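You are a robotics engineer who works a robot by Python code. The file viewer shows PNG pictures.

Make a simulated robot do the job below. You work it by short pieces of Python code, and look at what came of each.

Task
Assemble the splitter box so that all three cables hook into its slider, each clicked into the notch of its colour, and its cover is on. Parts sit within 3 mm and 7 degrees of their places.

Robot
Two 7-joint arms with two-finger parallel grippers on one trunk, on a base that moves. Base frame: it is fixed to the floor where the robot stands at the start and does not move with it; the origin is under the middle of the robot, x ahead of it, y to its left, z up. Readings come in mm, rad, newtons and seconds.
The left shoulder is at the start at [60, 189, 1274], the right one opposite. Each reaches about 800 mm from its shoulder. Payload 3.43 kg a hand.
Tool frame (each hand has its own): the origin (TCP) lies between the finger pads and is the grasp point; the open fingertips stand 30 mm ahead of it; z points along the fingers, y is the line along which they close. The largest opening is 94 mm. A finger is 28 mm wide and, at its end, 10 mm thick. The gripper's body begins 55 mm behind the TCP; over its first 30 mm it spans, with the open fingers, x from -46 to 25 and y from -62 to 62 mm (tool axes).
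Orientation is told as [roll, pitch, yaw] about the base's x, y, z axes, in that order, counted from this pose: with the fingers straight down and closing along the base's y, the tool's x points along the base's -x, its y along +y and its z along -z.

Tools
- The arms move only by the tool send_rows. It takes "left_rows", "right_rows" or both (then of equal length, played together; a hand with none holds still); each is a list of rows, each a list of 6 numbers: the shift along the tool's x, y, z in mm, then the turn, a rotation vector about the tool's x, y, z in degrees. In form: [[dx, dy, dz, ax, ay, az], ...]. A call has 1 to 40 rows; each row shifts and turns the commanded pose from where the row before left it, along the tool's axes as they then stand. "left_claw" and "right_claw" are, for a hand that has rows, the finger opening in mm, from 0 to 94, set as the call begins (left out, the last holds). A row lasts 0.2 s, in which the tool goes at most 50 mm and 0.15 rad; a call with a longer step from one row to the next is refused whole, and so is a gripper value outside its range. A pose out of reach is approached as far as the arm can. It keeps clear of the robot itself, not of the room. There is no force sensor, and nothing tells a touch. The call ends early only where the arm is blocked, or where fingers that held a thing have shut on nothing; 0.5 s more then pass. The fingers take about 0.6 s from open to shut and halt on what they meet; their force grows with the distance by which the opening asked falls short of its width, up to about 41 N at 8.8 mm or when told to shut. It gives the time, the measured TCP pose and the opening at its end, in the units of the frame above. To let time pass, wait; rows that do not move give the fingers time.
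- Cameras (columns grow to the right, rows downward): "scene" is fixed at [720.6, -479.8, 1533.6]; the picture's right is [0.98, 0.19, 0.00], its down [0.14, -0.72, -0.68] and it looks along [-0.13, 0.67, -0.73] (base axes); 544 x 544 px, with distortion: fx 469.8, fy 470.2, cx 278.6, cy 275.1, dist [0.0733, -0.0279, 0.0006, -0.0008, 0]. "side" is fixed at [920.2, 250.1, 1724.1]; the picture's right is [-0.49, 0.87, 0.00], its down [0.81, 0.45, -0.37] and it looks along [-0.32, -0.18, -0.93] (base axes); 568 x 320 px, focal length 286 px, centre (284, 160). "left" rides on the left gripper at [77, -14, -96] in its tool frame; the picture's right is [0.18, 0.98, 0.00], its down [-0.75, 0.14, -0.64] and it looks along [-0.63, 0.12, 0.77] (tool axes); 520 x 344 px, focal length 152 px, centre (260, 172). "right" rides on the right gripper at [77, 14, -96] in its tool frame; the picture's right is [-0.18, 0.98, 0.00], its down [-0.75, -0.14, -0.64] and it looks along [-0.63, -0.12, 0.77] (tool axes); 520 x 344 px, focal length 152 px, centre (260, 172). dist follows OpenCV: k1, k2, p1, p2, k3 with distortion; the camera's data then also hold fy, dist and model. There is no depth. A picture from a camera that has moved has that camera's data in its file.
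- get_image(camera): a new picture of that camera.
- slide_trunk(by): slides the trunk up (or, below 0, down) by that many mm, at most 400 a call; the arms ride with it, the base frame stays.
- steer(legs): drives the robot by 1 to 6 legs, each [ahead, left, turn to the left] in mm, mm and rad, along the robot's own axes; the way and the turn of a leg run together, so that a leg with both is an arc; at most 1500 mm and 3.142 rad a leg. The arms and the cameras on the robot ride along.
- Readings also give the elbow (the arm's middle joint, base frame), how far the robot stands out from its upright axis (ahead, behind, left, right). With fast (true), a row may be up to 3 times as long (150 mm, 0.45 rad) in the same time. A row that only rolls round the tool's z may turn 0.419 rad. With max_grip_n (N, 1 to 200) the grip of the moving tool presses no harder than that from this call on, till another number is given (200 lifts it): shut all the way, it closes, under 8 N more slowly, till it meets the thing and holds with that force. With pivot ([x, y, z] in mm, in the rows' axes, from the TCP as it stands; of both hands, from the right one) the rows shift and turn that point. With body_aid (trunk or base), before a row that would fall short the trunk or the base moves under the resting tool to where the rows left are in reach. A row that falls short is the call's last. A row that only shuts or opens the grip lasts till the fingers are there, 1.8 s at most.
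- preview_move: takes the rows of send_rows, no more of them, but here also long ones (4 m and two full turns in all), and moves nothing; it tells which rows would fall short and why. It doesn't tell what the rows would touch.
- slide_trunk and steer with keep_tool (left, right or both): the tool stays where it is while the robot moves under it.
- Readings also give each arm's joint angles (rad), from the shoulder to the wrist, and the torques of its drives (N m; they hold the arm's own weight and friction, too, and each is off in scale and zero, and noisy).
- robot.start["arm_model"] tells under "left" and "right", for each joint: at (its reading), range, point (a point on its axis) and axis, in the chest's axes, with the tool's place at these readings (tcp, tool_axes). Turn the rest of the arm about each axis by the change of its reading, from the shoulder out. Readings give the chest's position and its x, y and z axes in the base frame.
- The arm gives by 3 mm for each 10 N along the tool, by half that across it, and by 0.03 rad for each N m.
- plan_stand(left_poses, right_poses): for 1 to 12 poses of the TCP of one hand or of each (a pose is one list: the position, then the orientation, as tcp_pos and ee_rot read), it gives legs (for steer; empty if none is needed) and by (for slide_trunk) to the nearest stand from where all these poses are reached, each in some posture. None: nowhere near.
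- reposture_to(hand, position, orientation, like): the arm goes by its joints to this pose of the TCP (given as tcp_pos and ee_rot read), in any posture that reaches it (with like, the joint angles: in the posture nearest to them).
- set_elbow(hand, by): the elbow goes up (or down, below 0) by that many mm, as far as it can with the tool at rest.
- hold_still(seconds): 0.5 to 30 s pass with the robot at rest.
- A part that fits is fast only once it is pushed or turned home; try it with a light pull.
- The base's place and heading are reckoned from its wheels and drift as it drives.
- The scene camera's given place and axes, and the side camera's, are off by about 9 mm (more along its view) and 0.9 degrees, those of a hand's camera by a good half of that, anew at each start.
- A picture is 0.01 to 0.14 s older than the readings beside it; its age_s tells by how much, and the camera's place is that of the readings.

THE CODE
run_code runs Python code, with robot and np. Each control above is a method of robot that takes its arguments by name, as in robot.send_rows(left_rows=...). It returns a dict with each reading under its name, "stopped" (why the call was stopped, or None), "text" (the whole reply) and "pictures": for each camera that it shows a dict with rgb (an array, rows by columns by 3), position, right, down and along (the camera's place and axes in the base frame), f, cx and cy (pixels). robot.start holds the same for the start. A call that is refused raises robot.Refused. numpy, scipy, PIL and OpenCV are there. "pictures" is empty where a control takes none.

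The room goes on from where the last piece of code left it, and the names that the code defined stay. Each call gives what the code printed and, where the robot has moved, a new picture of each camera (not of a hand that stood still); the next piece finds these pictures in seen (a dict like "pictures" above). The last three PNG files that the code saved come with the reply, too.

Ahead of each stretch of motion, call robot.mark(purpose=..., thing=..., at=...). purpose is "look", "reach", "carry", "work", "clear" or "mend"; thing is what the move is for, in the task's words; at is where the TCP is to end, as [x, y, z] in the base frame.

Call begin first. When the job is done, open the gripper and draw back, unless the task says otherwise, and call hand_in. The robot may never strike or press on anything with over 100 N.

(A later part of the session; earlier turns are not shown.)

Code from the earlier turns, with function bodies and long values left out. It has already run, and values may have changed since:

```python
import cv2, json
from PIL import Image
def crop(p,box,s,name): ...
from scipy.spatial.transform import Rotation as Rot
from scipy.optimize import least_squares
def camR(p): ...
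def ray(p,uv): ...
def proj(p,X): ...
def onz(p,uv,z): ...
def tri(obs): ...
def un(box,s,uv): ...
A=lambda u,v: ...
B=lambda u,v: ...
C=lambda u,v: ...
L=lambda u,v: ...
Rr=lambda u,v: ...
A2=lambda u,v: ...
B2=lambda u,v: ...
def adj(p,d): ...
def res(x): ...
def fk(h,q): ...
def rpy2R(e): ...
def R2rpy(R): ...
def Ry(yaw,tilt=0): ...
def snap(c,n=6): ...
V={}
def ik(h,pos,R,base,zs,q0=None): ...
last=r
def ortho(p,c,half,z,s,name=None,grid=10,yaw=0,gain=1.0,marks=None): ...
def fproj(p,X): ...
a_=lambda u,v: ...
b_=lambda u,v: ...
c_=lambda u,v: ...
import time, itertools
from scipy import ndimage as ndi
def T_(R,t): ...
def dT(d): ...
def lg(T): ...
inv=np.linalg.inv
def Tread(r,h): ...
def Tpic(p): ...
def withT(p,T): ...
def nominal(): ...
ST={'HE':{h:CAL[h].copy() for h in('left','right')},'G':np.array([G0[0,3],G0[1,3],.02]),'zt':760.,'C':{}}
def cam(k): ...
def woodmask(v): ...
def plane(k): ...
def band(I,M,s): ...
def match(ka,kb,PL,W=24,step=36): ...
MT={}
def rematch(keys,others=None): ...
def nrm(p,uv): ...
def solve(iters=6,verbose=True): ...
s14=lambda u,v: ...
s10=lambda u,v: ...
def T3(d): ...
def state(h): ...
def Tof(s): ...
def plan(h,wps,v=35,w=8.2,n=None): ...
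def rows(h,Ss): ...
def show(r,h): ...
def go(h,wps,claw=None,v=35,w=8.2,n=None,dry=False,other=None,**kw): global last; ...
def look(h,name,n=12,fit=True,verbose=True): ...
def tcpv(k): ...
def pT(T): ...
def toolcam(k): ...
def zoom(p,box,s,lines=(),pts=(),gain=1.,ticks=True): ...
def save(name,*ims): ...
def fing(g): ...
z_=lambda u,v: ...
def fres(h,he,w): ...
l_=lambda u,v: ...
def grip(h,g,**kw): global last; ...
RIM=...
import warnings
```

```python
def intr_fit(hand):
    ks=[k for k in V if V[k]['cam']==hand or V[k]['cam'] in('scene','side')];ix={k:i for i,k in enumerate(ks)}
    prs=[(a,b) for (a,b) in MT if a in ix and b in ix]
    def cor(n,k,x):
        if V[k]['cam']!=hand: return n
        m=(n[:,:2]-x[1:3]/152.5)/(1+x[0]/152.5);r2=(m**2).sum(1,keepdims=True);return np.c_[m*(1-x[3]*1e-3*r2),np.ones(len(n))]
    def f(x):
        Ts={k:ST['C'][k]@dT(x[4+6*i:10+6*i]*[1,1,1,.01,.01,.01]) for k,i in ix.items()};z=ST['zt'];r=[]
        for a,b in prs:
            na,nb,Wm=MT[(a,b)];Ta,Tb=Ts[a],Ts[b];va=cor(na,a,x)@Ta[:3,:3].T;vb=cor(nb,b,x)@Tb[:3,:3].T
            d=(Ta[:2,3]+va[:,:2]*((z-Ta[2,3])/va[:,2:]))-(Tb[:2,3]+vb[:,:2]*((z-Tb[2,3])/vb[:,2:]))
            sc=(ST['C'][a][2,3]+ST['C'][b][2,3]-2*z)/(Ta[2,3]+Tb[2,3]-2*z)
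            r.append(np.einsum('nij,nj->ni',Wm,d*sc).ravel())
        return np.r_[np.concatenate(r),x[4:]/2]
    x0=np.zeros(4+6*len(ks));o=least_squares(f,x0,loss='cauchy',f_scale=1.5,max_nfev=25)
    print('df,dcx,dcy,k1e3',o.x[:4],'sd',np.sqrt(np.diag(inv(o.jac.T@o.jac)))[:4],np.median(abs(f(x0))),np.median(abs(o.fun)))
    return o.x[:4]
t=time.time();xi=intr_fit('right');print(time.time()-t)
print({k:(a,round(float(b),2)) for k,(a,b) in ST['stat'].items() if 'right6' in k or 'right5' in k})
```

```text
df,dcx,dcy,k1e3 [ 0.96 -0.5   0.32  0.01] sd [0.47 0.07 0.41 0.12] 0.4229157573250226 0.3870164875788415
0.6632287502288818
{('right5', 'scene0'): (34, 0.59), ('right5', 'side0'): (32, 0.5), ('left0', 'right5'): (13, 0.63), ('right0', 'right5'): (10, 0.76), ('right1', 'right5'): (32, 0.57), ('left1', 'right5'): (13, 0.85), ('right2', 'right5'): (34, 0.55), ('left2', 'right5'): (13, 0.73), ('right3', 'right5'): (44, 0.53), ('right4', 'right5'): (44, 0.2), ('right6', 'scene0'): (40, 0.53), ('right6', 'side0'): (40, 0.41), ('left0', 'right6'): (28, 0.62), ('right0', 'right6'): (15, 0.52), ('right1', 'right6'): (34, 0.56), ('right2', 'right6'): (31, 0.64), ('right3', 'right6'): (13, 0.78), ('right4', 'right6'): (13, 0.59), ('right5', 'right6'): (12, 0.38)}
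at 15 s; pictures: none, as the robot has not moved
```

```python
for v in V.values(): v['cx']-=.5;v['cy']-=.5
_snap=snap
def snap(c,n=6):
    q=_snap(c,n);q['cx']-=.5;q['cy']-=.5;return q
for i in range(2): rematch(list(V));solve(4,i==1)
for k,v in ST['dev'].items(): print(k,v)
zt=ST['zt']
def box(c,hx,hy,z,yaw=0):
    R=Rot.from_euler('z',yaw,degrees=True).as_matrix();return [np.array([c[0],c[1],z])+R@[a*hx,b*hy,0] for a,b in[(1,1),(1,-1),(-1,-1),(-1,1),(1,1)]]
g6=lambda u,v:un((195,75),8,(u,v));g4=lambda u,v:un((215,110),11,(u,v))
print('c2',T3(dict(RIM['c2'],right6=g6(78,461))),'c3',T3(dict(RIM['c3'],right6=g6(818,337))),'c1',T3(dict(RIM['c1'],right6=g6(196,720))))
print('wdot',T3({'scene0':s14(443,285),'right1':c_(837,147),'right2':a_(709,200),'right6':g6(240,538)}))
print('rdot',T3({'right1':c_(686,282),'right2':a_(387,475),'right6':g6(709,373)}))
for h in(9,10,11): print(h,[onz(cam('right4'),g4(*uv),zt+h) for uv in[(686,238),(738,645),(443,686),(338,296)]])
print([onz(cam('right4'),g4(*uv),zt) for uv in[(673,174),(350,232)]])
save('a.png',*[ortho(cam(k),(620,214),(30,60),zt+23.5,8) for k in['right2','right6','scene0']])
save('b.png',*[ortho(cam(k),(647,21),(26,20),zt+10,9,yaw=-32) for k in['right3','right4','right5']])
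```

```text
HE L [-1.28 -1.94  0.    0.41  0.35 -0.22] sd [0.25 0.27 0.43 0.06 0.06 0.06]
HE R [-3.67 -1.21  3.89 -0.31 -0.05 -0.31] sd [0.17 0.21 0.36 0.04 0.05 0.05]
G [ 6.14 -3.61  0.94] zt 757.72 +- 0.45
scene0 [-1.1   0.41 -0.61  0.31 -0.58  2.07]
side0 [ 0.67  0.04 -0.42  0.02  0.29  0.74]
left0 [-0.34  0.66  0.21 -0.15 -0.56  0.54  1.73  0.09 -0.88 -0.75 -0.14 -0.09]
right0 [-0.45  0.78  1.31 -0.23 -0.19  0.5   0.16  0.83  1.06  0.64  0.48 -0.17]
right1 [ 0.44  0.16  0.39 -0.62  0.27 -0.18  0.43 -0.42 -1.42 -0.22 -0.1  -0.09]
left1 [ 0.68 -2.06  0.92  0.46  1.09 -0.62  0.9   0.47 -1.76  0.38  0.44 -0.52]
right2 [ 0.   -0.    0.76  0.57  0.07  0.14  0.76 -1.18 -0.29 -0.77 -0.73  0.52]
left2 [ 1.21 -0.02  0.94  0.25  0.02 -0.05 -0.7  -2.15  0.12  0.14  0.32  0.16]
right3 [-1.36 -1.06  1.98  0.03 -0.35  1.09  1.21  0.7  -0.46  0.32  0.14 -0.29]
right4 [ 0.22 -0.03  1.24 -0.15 -0.45 -1.07  1.46  0.57 -1.68 -0.28  0.7  -0.13]
right5 [-0.41 -1.75  1.01 -0.03 -0.02  0.9   1.53  0.63 -1.93  0.17  0.28 -0.12]
right6 [ 1.18 -2.48 -2.79  0.15 -0.37  0.    1.28 -0.35 -1.    0.02  1.69 -1.13]
c2 (array([639.71, 261.1 , 781.61]), array([0.52, 0.82, 0.29, 0.18])) c3 (array([639.47, 168.39, 782.11]), array([0.58, 0.15, 0.33, 0.31])) c1 (array([597.02, 261.29, 780.83]), array([0.57, 0.24, 0.78, 0.06]))
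wdot (array([618.29, 249.8 , 766.69]), array([0.22, 0.31, 0.33, 0.2 ]))
rdot (array([630.92, 180.22, 767.34]), array([0.25, 0.22, 0.08]))
9 [array([637.21,  42.39, 766.72]), array([670.86,  21.83, 766.72]), array([656.7 ,  -0.94, 766.72]), array([623.14,  19.88, 766.72])]
10 [array([636.78,  42.62, 767.72]), array([670.15,  22.23, 767.72]), array([656.1 ,  -0.34, 767.72]), array([622.83,  20.3 , 767.72])]
11 [array([636.36,  42.85, 768.72]), array([669.43,  22.64, 768.72]), array([655.51,   0.26, 768.72]), array([622.52,  20.72, 768.72])]
[array([636.18,  42.87, 757.72]), array([622.64,  20.79, 757.72])]
at 15 s; pictures: a.png, b.png
```

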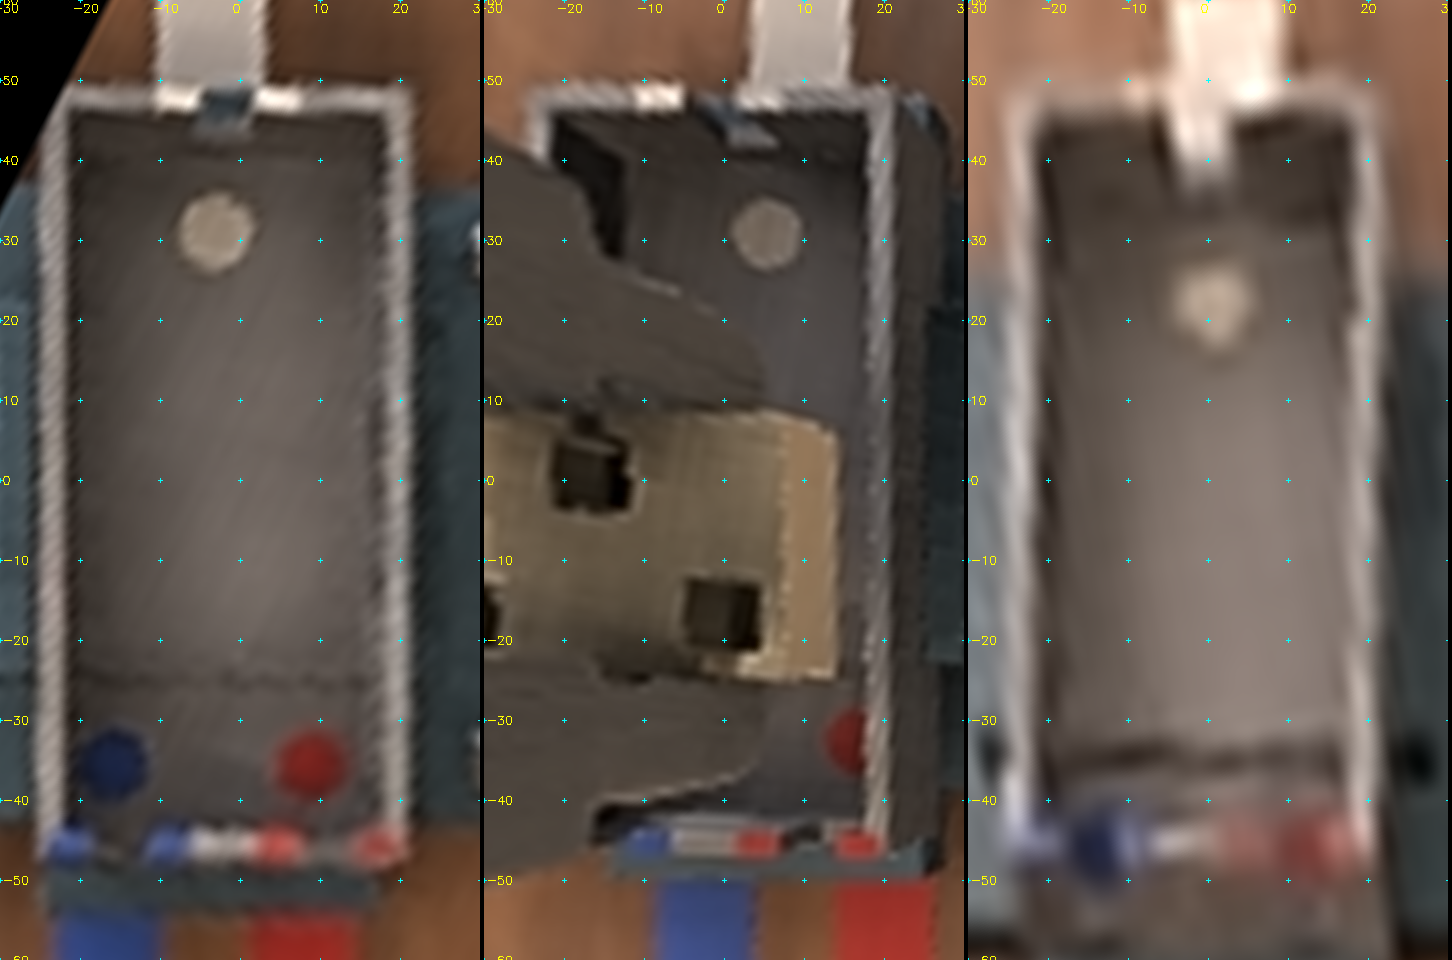

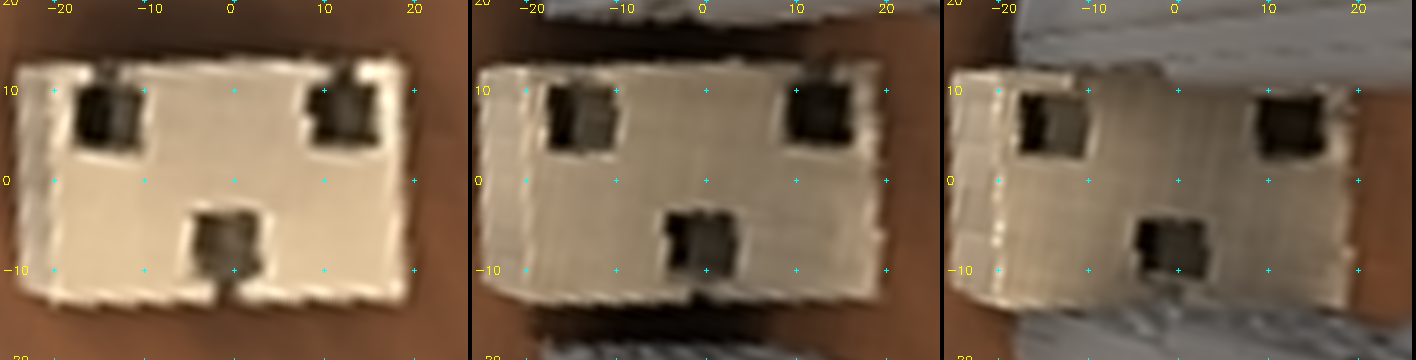

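```python
def vs(name,*ims):
    W=max(i.shape[1] for i in ims);Image.fromarray(np.vstack([np.pad(i,((0,4),(0,W-i.shape[1]),(0,0))) for i in ims])).save(name)
print(ST['X'])
vs('a.png',*[ortho(cam(k),(740,191),(48,11),zt+6.5,12,yaw=16,grid=5) for k in['right2','right3','left1','scene0']])
vs('b.png',*[ortho(cam(k),(771,-48),(40,11),zt+6.5,12,yaw=119,grid=5) for k in['right2','left1','scene0']],ortho(cam('scene0'),(958,237),(40,11),zt+6.5,12,yaw=171,grid=5))
save('c.png',zoom(V['right3'],(420,40,520,200),7))
```

```text
{'s1': array([578.55, 250.04, 762.8 ]), 's2': array([656.96, 248.46, 764.24]), 's3': array([656.86, 181.76, 765.06]), 's4': array([578.15, 182.36, 765.17]), 'wn': array([701.74, 182.07, 761.91]), 'bn': array([786.84, -75.97, 765.6 ]), 'rn': array([988.37, 234.5 , 764.93]), 'lc': array([ 389.5 , -194.86,  893.56]), 'cab': array([ 851.56, -225.57, 1193.11]), 'board': array([673.97, 584.41, 760.46])}
at 15 s; pictures: a.png, b.png, c.png
```

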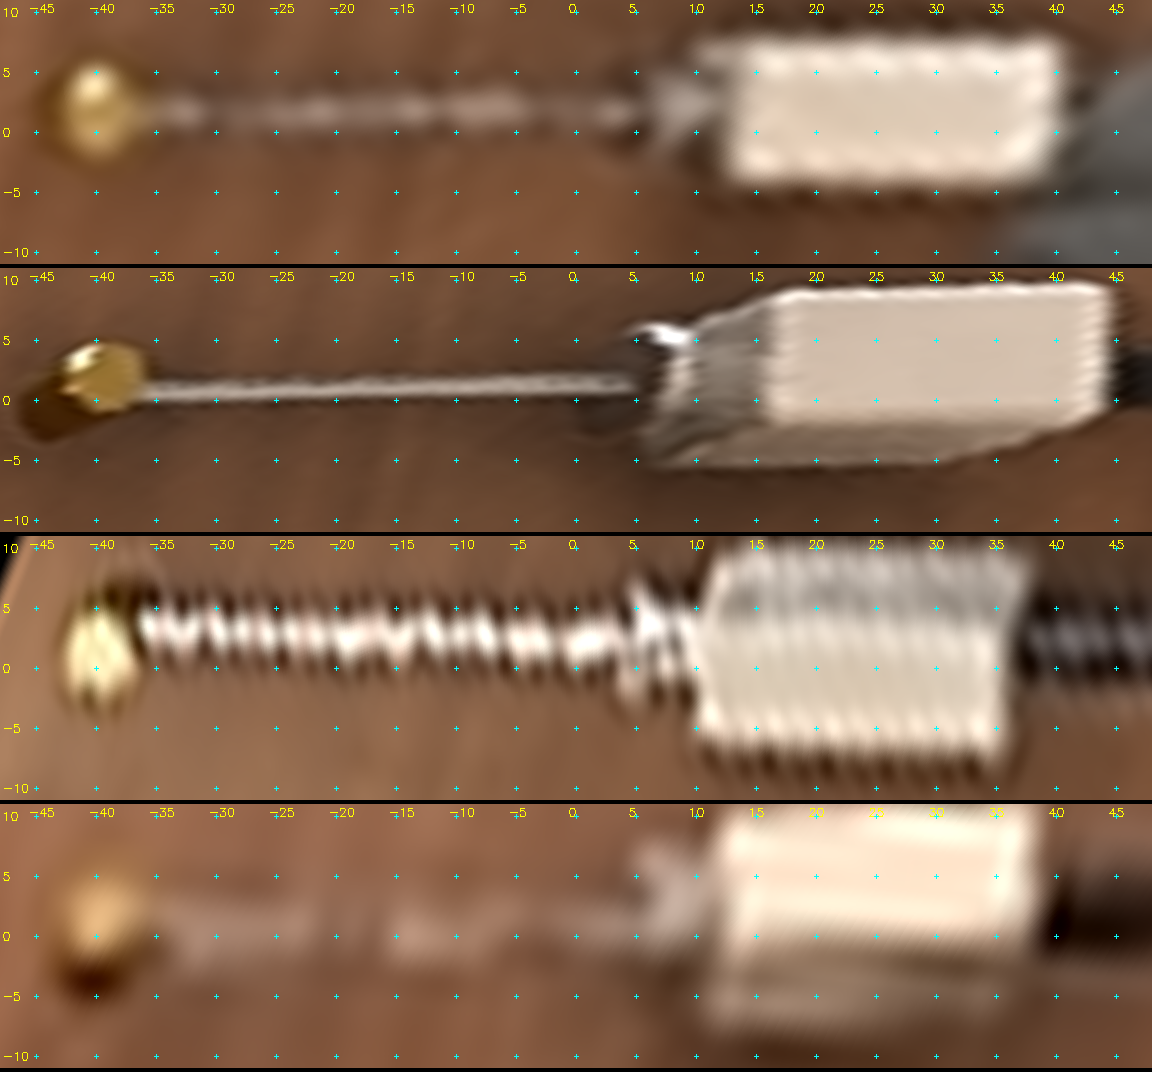

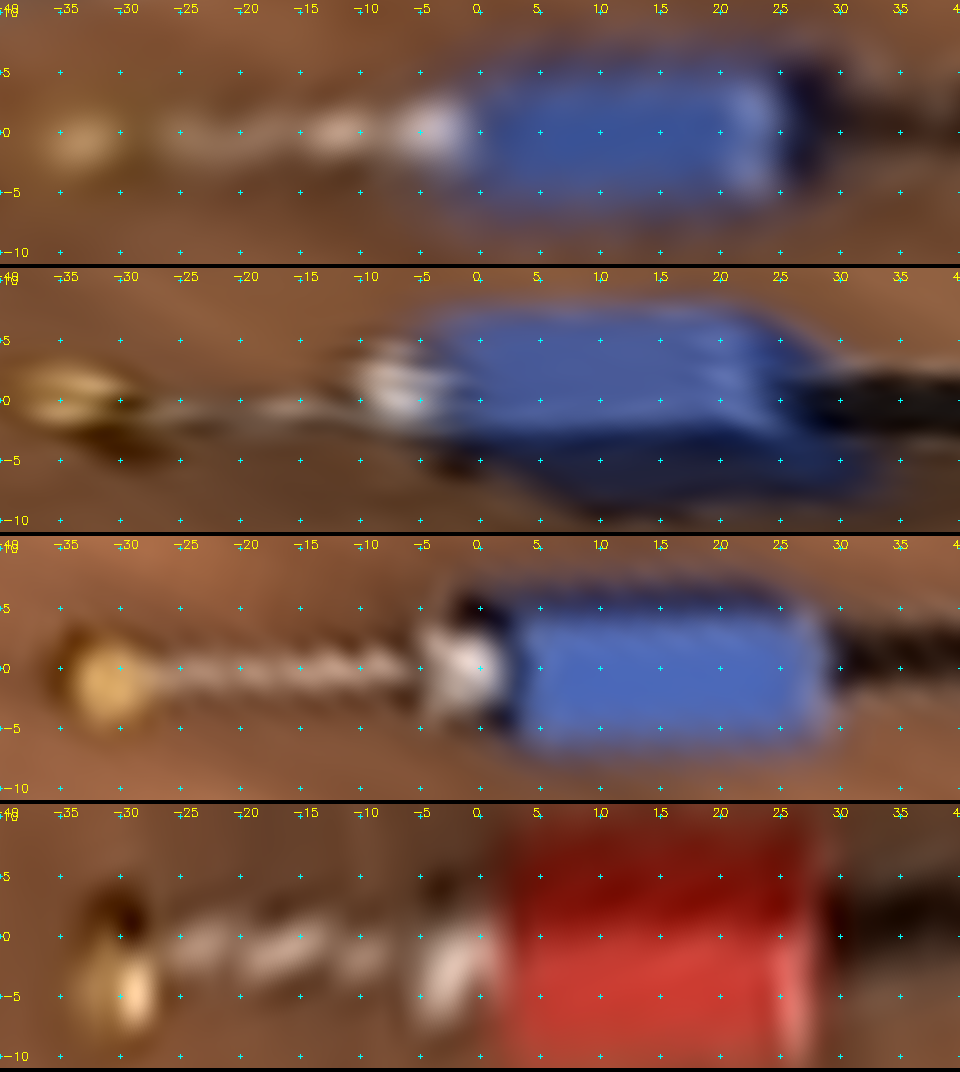

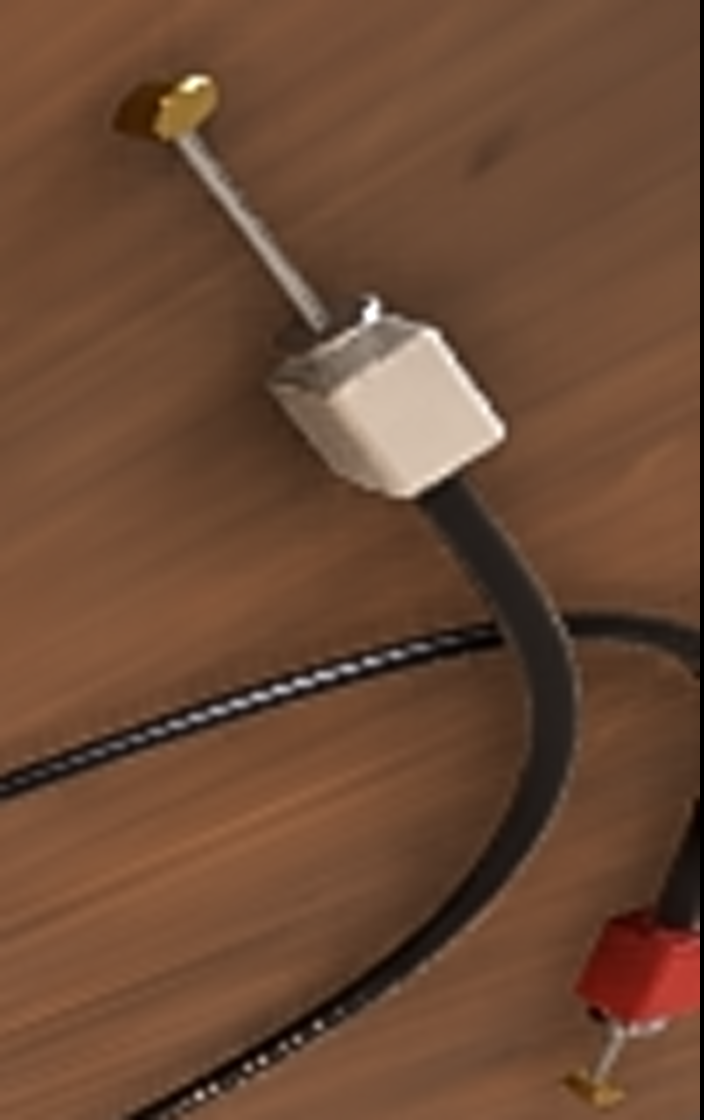

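```python
def prof(p,a,b,n,rng=5,ch=None,top=4):
    a,b,n=map(lambda x:np.array(x,float),(a,b,n));ds=np.arange(-rng,rng+.01,.1);ts=np.linspace(0,1,80)
    X=a+ts[:,None,None]*(b-a)+ds[None,:,None]*n
    uv=fproj(p,X.reshape(-1,3));g=p['rgbf']@np.array(ch if ch is not None else [1/3]*3)
    I=ndi.map_coordinates(g,[uv[:,1],uv[:,0]],order=3).reshape(len(ts),len(ds)).mean(0);d=np.gradient(ndi.gaussian_filter1d(I,2),ds)
    pk=[i for i in range(1,len(d)-1) if abs(d[i])>=abs(d[i-1]) and abs(d[i])>abs(d[i+1])]
    pk=sorted(sorted(pk,key=lambda i:-abs(d[i]))[:top]);return [(round(float(ds[i]),1),int(d[i])) for i in pk]
zr=zt+23.5
for k in['right1','right2','right6','scene0','side0']:
    p=cam(k);print(k)
    for y0,y1 in[(175,205),(225,255)]:
        print('  E',y0,prof(p,(639.5,y0,zr),(639.5,y1,zr),(1,0,0),3.5,top=2),' W',prof(p,(597,y0,zr),(597,y1,zr),(1,0,0),3.5,top=2))
    print('  N',prof(p,(629,261.3,zr),(637,261.3,zr),(0,1,0),3.5,top=2),'S',prof(p,(615,168.4,zr),(621,168.4,zr),(0,1,0),3.5,top=2))
Rs=Rot.from_euler('z',-32,degrees=True).as_matrix();W_=lambda x,y,z:np.array([647,21,zt])+Rs@[x,y,z]
for k in['right2','right3','right4','right5','scene0']:
    p=cam(k);print(k,'near bottom',prof(p,W_(-20.5,-10,0),W_(-20.5,10,0),Rs[:,0],3,top=1),'near top',prof(p,W_(-20.5,-10,11),W_(-20.5,0,11),Rs[:,0],2,top=2),'far top',prof(p,W_(18,-10,11),W_(18,2,11),Rs[:,0],3,top=1),
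      'pk',prof(p,W_(-14,5,11),W_(-14,8,11),Rs[:,0],5,top=3),prof(p,W_(12,5,11),W_(12,8,11),Rs[:,0],5,top=2),prof(p,W_(-1,-9,11),W_(-1,-6,11),Rs[:,0],5,top=2))
```

```text
right1
  E 175 [(-1.4, 31), (1.5, -51)]  W [(-2.3, 50), (0.8, -57)]
  E 225 [(-1.1, 48), (1.8, -56)]  W [(-2.1, 51), (1.1, -63)]
  N [(-1.2, 43), (1.8, -36)] S [(-1.7, 36), (1.6, -38)]
right2
  E 175 [(-1.3, 35), (1.5, -59)]  W [(-2.3, 59), (0.9, -70)]
  E 225 [(-1.0, 38), (1.8, -56)]  W [(-2.0, 58), (1.2, -69)]
  N [(-1.0, 61), (1.7, -59)] S [(-1.4, 45), (1.7, -56)]
right6
  E 175 [(-1.8, 43), (1.1, -53)]  W [(-3.2, -1), (2.9, -1)]
  E 225 [(-1.4, 56), (1.5, -59)]  W [(-0.9, 2), (1.2, -4)]
  N [(-0.9, 62), (1.7, 27)] S [(-1.3, 42), (1.7, -24)]
scene0
  E 175 [(-1.8, 27), (1.4, -41)]  W [(-2.4, 29), (0.9, -44)]
  E 225 [(-1.3, 42), (1.9, -37)]  W [(-2.0, 25), (1.2, -49)]
  N [(-0.8, 30), (3.1, -19)] S [(-1.3, 26), (2.3, -25)]
side0
  E 175 [(-2.4, 20), (1.7, -34)]  W [(-2.9, 30), (1.3, -45)]
  E 225 [(-2.2, 19), (1.9, -32)]  W [(-2.5, 22), (1.7, -40)]
  N [(-1.4, 47), (2.6, -55)] S [(-1.6, 49), (2.8, -40)]
right2 near bottom [(-0.4, 36)] near top [(-1.0, 23), (1.7, -2)] far top [(-0.1, -50)] pk [(-4.3, -89), (0.4, -15), (3.2, 100)] [(-4.2, -87), (-0.5, 40)] [(-4.4, -58), (3.6, 83)]
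right3 near bottom [(-0.3, 78)] near top [(-0.3, 39), (1.1, -16)] far top [(0.1, -84)] pk [(-4.3, -159), (-0.0, 49), (3.2, 113)] [(-3.9, -110), (3.4, 98)] [(-4.2, -118), (3.2, 88)]
right4 near bottom [(-0.2, 96)] near top [(-0.5, 21), (0.7, -28)] far top [(0.3, -57)] pk [(-4.1, -127), (-1.2, 51), (3.5, 95)] [(-4.1, -80), (3.5, 73)] [(-3.7, -110), (3.8, 87)]
right5 near bottom [(-0.4, 91)] near top [(-0.5, 47), (0.7, -41)] far top [(0.2, -35)] pk [(-4.1, -110), (-1.2, 52), (3.5, 65)] [(-4.1, -67), (3.3, 54)] [(-4.2, -80), (3.6, 45)]
scene0 near bottom [(-2.6, -7)] near top [(-0.6, 53), (1.9, 0)] far top [(-0.1, -83)] pk [(-4.4, -69), (-1.6, 16), (2.6, 55)] [(-4.2, -73), (2.6, 51)] [(-4.1, -69), (3.4, 71)]
at 15 s; pictures: none, as the robot has not moved
```

```python
SL5=T_(Rot.from_euler('z',-31.9,degrees=True).as_matrix(),W_(-1.33,-0.9,0))
SLc=inv(ST['C']['right5'])@SL5
def pO(T): return np.r_[T[:3,3],Rot.from_matrix(T[:3,:3]).as_euler('xyz',degrees=True)]
print('slider in tool',lg(inv(tcpv('right5'))@SL5)[:3])
now=pO(ST['C']['right6']@SLc);print('now',now)
tgt=np.array([618.0,205.7,zt+24+2.5]);s=state('right');d=tgt-now[:3];print(d)
robot.mark(purpose='carry',thing='slider',at=[618,205.7,800])
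go('right',[(*(s[:3]+d),s[3]+(179.65-now[5]%360))],n=3)
look('right','right7',verbose=False);print(pO(ST['C']['right7']@SLc),ST['zt'])
p=cam('right7');zt=ST['zt'];zr=zt+24
for k in['right2','right6','right7']: print(k,[prof(cam(k),(639.5,y0,zr),(639.5,y1,zr),(1,0,0),3.5,top=2) for y0,y1 in[(172,187),(230,255)]])
save('a.png',zoom(toolcam('right7'),(190,85,340,205),8))
```

```text
slider in tool [ 0.88 -0.23 32.84]
now [622.95 203.17 800.36  -0.27   0.22 179.98]
[ -4.95   2.53 -16.15]
right tcp [616.3 205.5 815.4] rpy [ -0.11   0.06 179.39] gap 25.5 | cmd [615.35 205.53 815.85 179.67   0.     0.  ] | q [-0.75  0.66  0.83  1.65 -1.4   0.   -1.28] tq [  0.79 -10.02  -7.33   0.25  -0.01  -0.12   0.18] chest z 1186.4 stopped: None
right7 matches 208 dev [-1.76 -1.94 -1.5   0.12  0.11  0.04  0.08 -0.15 -0.68 -0.36  1.18  0.73]
[617.57 205.92 783.25  -0.1    0.04 179.32] 757.9893471399091
right2 [[(-1.8, 36), (1.0, -58)], [(-1.4, 40), (1.4, -56)]]
right6 [[(-1.9, 62), (1.0, -57)], [(-1.5, 63), (1.4, -61)]]
right7 [[(-1.9, 78), (0.9, -56)], [(-1.4, 63), (1.4, -55)]]
at 16 s; pictures: scene, right, side, a.png
```

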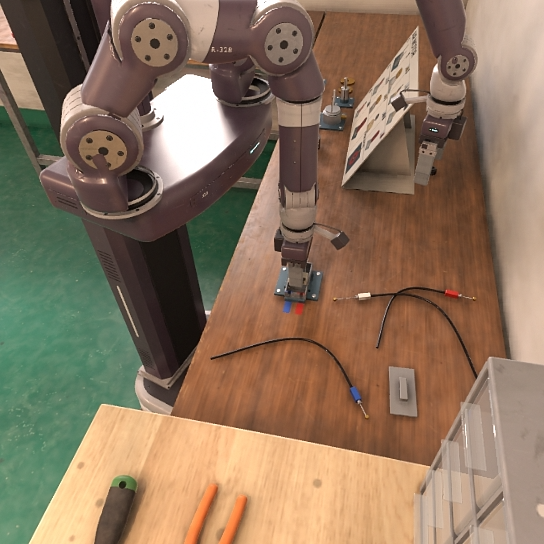

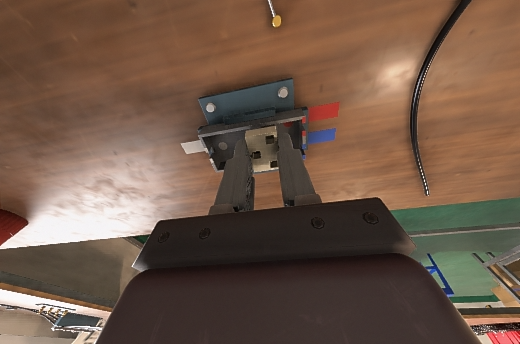

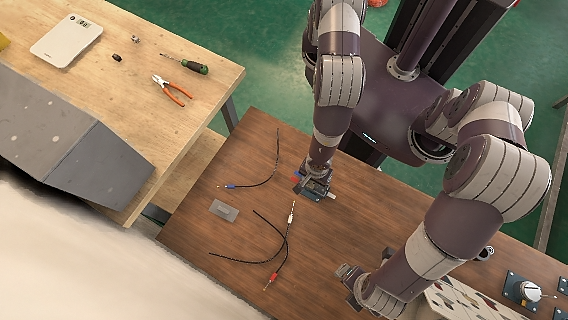

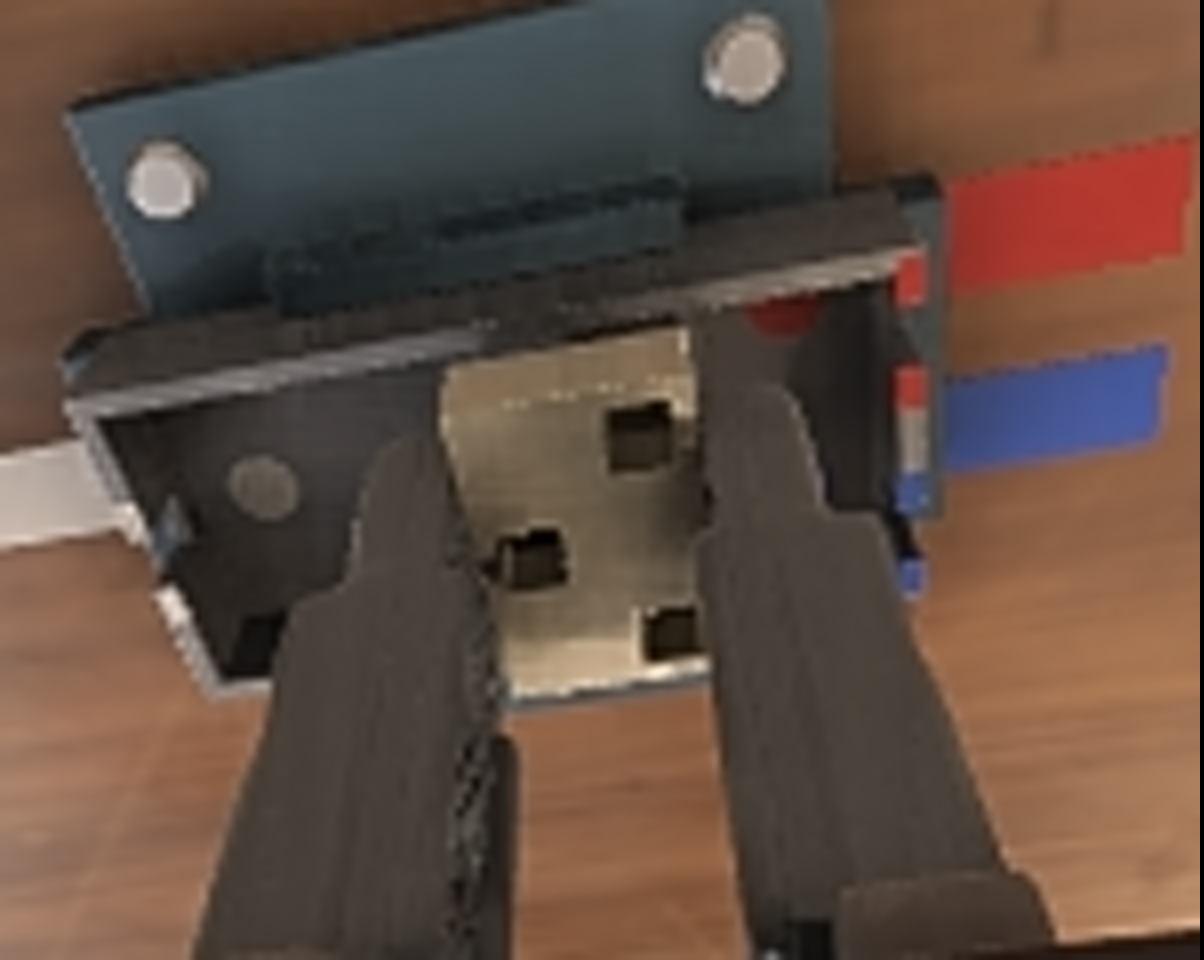

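```python
s=state('right')
go('right',[(s[0],s[1]-.1,s[2]-16.0,s[3]+.3)],n=5)
look('right','right8',verbose=False);print(pO(ST['C']['right8']@SLc),ST['zt'])
save('a.png',zoom(toolcam('right8'),(185,85,345,215),8,gain=1.3))
def shift(ka,kb,box):
    x0,y0,x1,y1=box;f=lambda k:np.log(V[k]['rgbf'].mean(2)+10).astype(np.float32)
    Wm=np.array([[1,0,x0],[0,1,y0]],np.float32)
    cc,Wm=cv2.findTransformECC(np.ascontiguousarray(f(ka)[y0:y1,x0:x1]),f(kb),Wm,cv2.MOTION_TRANSLATION,(3,100,1e-5),None,1);return round(cc,2),Wm[:,2]-[x0,y0]
print(shift('right7','right8',(250,134,277,170)),shift('right5','right8',(250,134,277,170)))
```

```text
right tcp [614.5 204.7 801.6] rpy [  0.11   0.   179.91] gap 25.5 | cmd [615.35 205.43 799.85 179.97   0.     0.  ] | q [-0.75  0.68  0.89  1.58 -1.4   0.   -1.28] tq [-0.31 -7.75 -6.16  0.44  0.08 -0.29  0.19] chest z 1187.9 stopped: None
right8 matches 200 dev [-0.37 -2.2  -2.12  0.33  0.08  0.3   0.59 -0.72 -0.45 -0.62  1.39  0.96]
[616.27 205.36 769.57   0.16   0.01 179.8 ] 758.2356887620688
(0.97, array([0.02, 0.03])) (0.76, array([0.01, 0.1 ]))
at 17 s; pictures: scene, right, side, a.png
```

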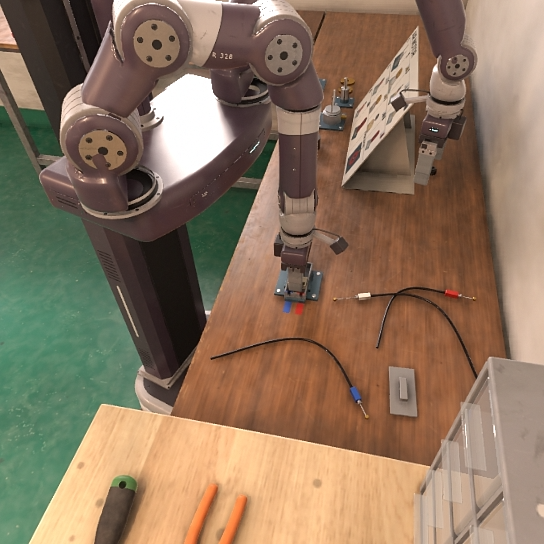

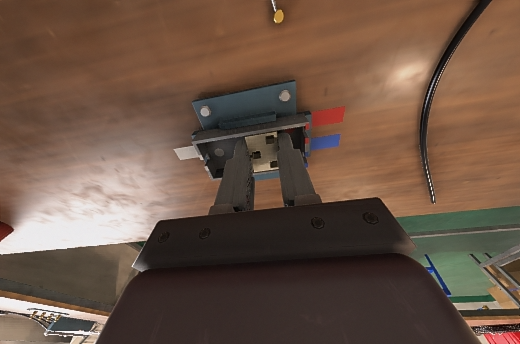

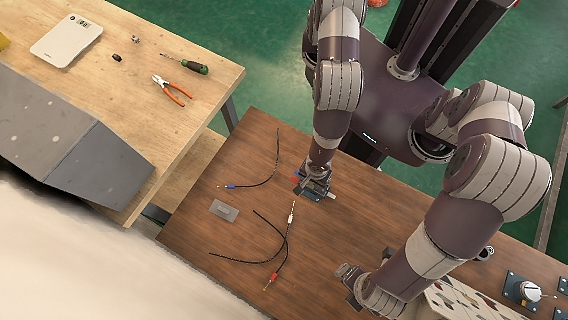

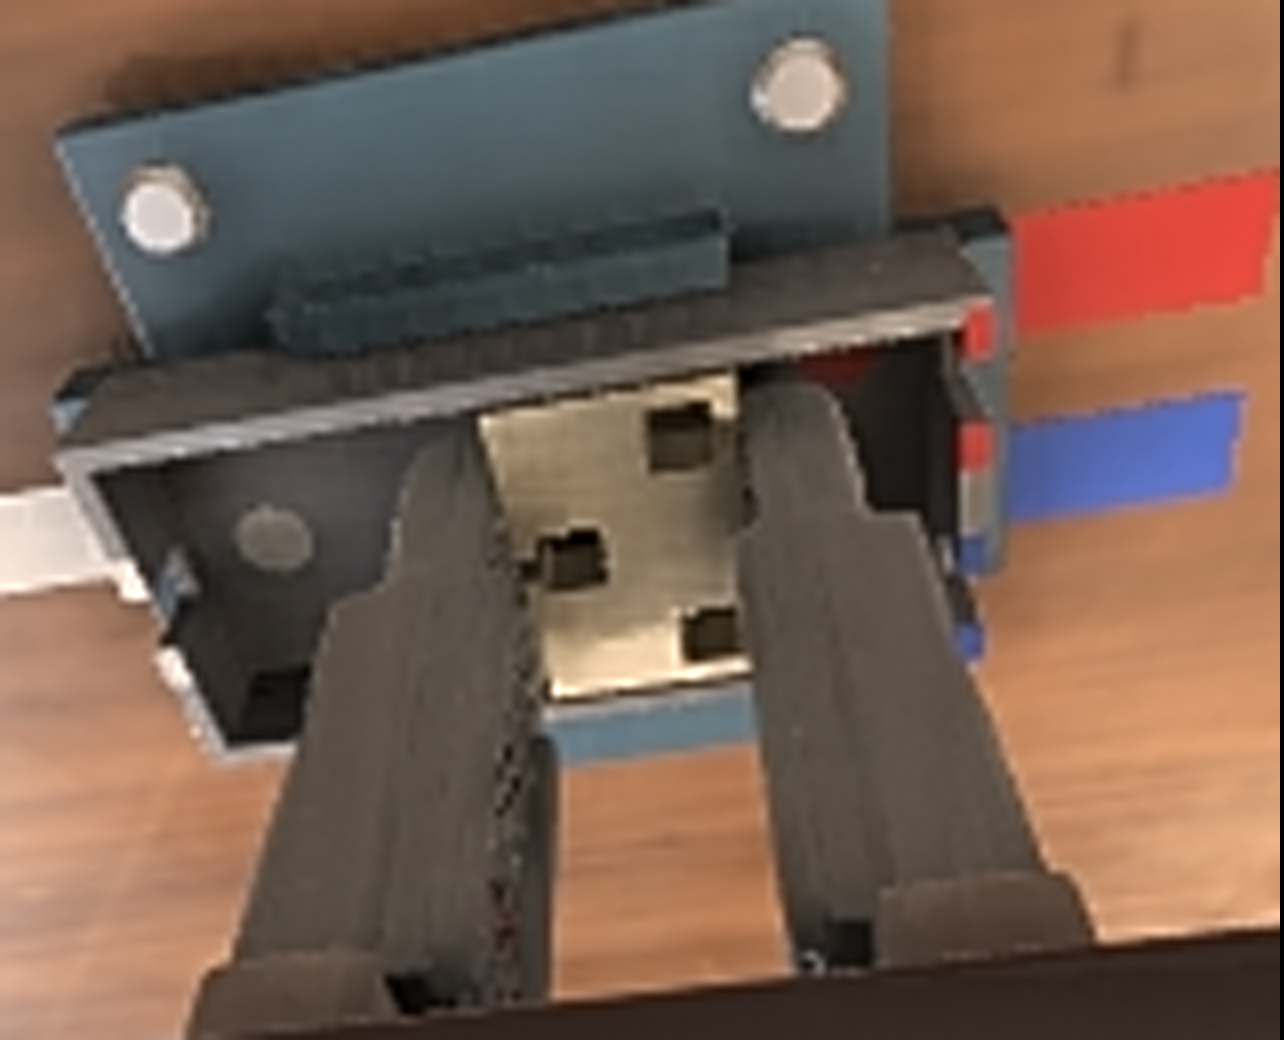

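```python
zt=ST['zt']
def en(im,lo,hi): return np.clip((im.astype(float)-lo)*255/(hi-lo),0,255).astype(np.uint8)
save('a.png',*[en(ortho(cam(k),(618,214),(25,52),zt+9,7,grid=10),lo,hi) for k,lo,hi in[('right2',50,135),('right1',50,135),('scene0',30,170),('side0',40,150)]])
save('b.png',*[en(ortho(cam(k),(622,205),(22,42),zt+9,10,grid=10),lo,hi) for k,lo,hi in[('right6',45,100),('right7',35,100),('left0',30,130)]])
ys=np.arange(183,204,1.)
for k in['right1','right2','scene0','side0','left0','right6','right7']:
    p=cam(k);xs=np.arange(612,624,.5) if k not in('right6','right7') else np.arange(625,627,.5)
    X=np.array([(x,y,zt+9) for y in ys for x in xs]);uv=fproj(p,X);I=ndi.map_coordinates(p['rgbf'].mean(2),[uv[:,1],uv[:,0]],order=1).reshape(len(ys),-1).mean(1)
    print(k,p['position'],np.round(I).astype(int))
print(ys)
g7=lambda u,v:un((190,85),8,(u,v));g8=lambda u,v:un((185,85),8,(u,v))
print('wdot',T3({'scene0':s14(443,285),'right1':c_(837,147),'right2':a_(709,200),'right6':g6(240,538),'right7':g7(264,488),'right8':g8(275,538)}),zt)
for k in['right2','right7','right8']: print(k,[prof(cam(k),(639.5,y0,zt+24),(639.5,y1,zt+24),(1,0,0),3.5,top=2) for y0,y1 in[(172,187),(230,255)]],prof(cam(k),(597,195,zt+24),(597,215,zt+24),(1,0,0),4.5,top=4))
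```

```text
right1 [ 583.81  138.8  1185.92] [ 86  87  88  88  89  90  89  85  84  89  94  96  96  97  99 101 103 104 105 106 107]
right2 [ 585.03  139.84 1096.2 ] [ 80  80  79  79  80  81  81  78  75  79  83  86  88  91  93  95  96  97  98  99 100]
scene0 [ 728.74 -478.29 1536.32] [123 111 106 108 111 111 103  91  81  83  94 109 120 126 129 129 129 128 128 128 128]
side0 [ 920.84  265.78 1727.94] [ 93  94  93  93  93  92  92  93  93  94  95  96  97  98  98  98  98  99  99  99 100]
left0 [ 367.45  289.04 1152.22] [143 147 151 151 151 150 147 143 143 147 151 153 154 154 137 111  84  83  87  90  91]
right6 [696.99 192.25 926.29] [ 72  72  71  71  70  68 100 125 113 110 110 110 113 115 115 112 111 112 114 115 117]
right7 [692.09 194.56 908.77] [ 58  60  60  60  60  60  59  59  65  88 120 103 104 105 107 109 109 108 105 103 104]
[183. 184. 185. 186. 187. 188. 189. 190. 191. 192. 193. 194. 195. 196. 197. 198. 199. 200. 201. 202. 203.]
wdot (array([617.72, 249.8 , 767.19]), array([0.23, 0.33, 0.31, 0.18, 0.1 , 0.05])) 758.2356887620688
right2 [[(-2.0, 36), (0.8, -58)], [(-1.7, 40), (1.1, -56)]] [(-4.1, -24), (-2.6, 67), (0.4, -70), (2.1, 14)]
right7 [[(-2.1, 77), (0.7, -56)], [(-1.6, 63), (1.1, -55)]] [(-4.1, 2), (-0.3, -14), (1.8, 17), (3.6, -5)]
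right8 [[(-2.5, 92), (0.3, -65)], [(-1.8, 77), (0.9, -64)]] [(-2.1, 16), (-0.4, -49), (1.4, 96), (3.3, -47)]
at 17 s; pictures: a.png, b.png
```

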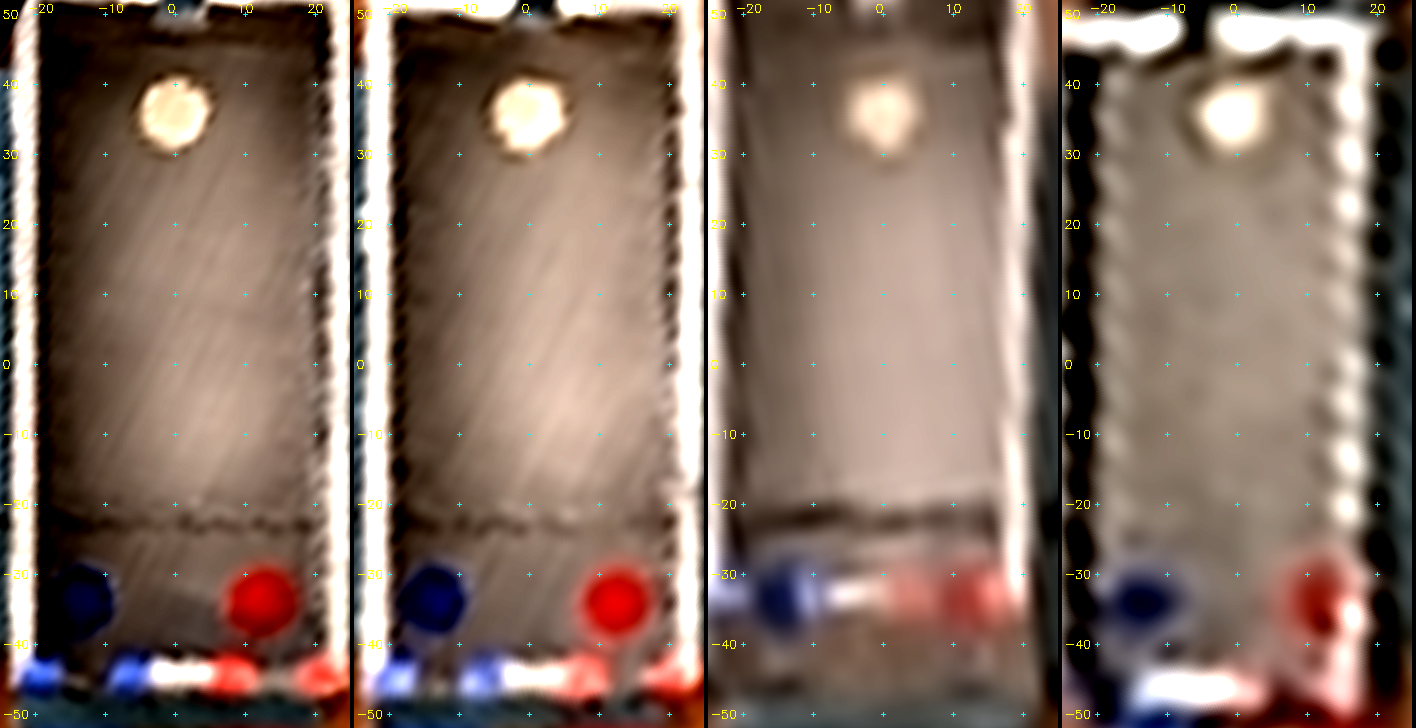

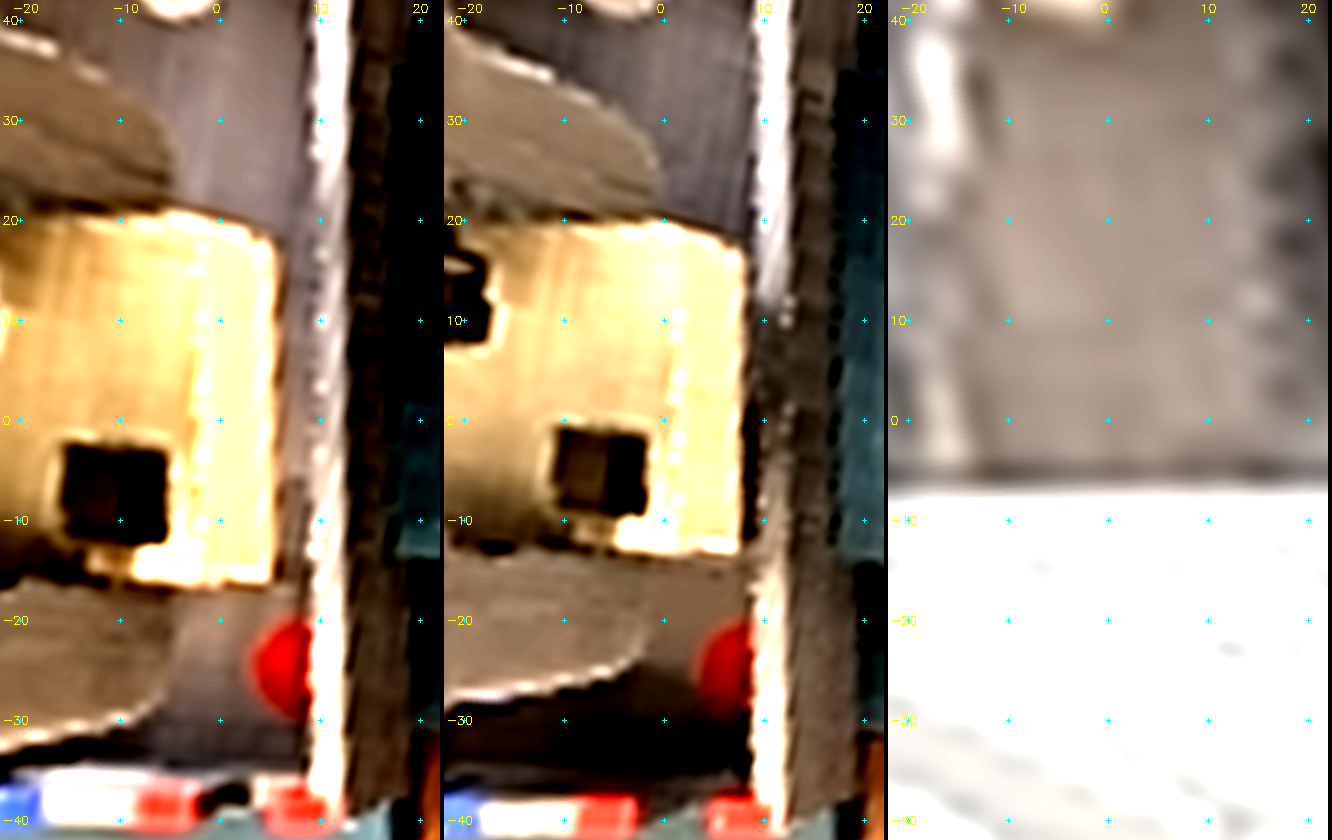

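```python
s=state('right')
go('right',[(s[0]+.7,s[1]+1.8,s[2],s[3]-.15)],n=3)
look('right','right9',verbose=False);print(pO(ST['C']['right9']@SLc),ST['zt'])
save('a.png',zoom(toolcam('right9'),(185,85,345,215),8,gain=1.3))
print(shift('right8','right9',(250,134,277,170)))
```

```text
right tcp [614.8 206.8 801.8] rpy [  0.57  -0.06 179.91] gap 25.5 | cmd [616.05 207.23 799.85 179.82   0.     0.  ] | q [-0.76  0.69  0.85  1.59 -1.4   0.01 -1.28] tq [-0.33 -8.75 -6.51 -1.01 -0.04 -1.06  0.09] chest z 1187.8 stopped: None
right9 matches 231 dev [ 0.56 -1.95 -1.97  0.48  0.73  0.12  0.39  0.6  -0.04  0.38  1.15  1.  ]
[616.54 206.44 769.7    0.51  -0.07 179.79] 758.4235845328927
(1.0, array([0.01, 0.01]))
at 18 s; pictures: scene, side, a.png
```

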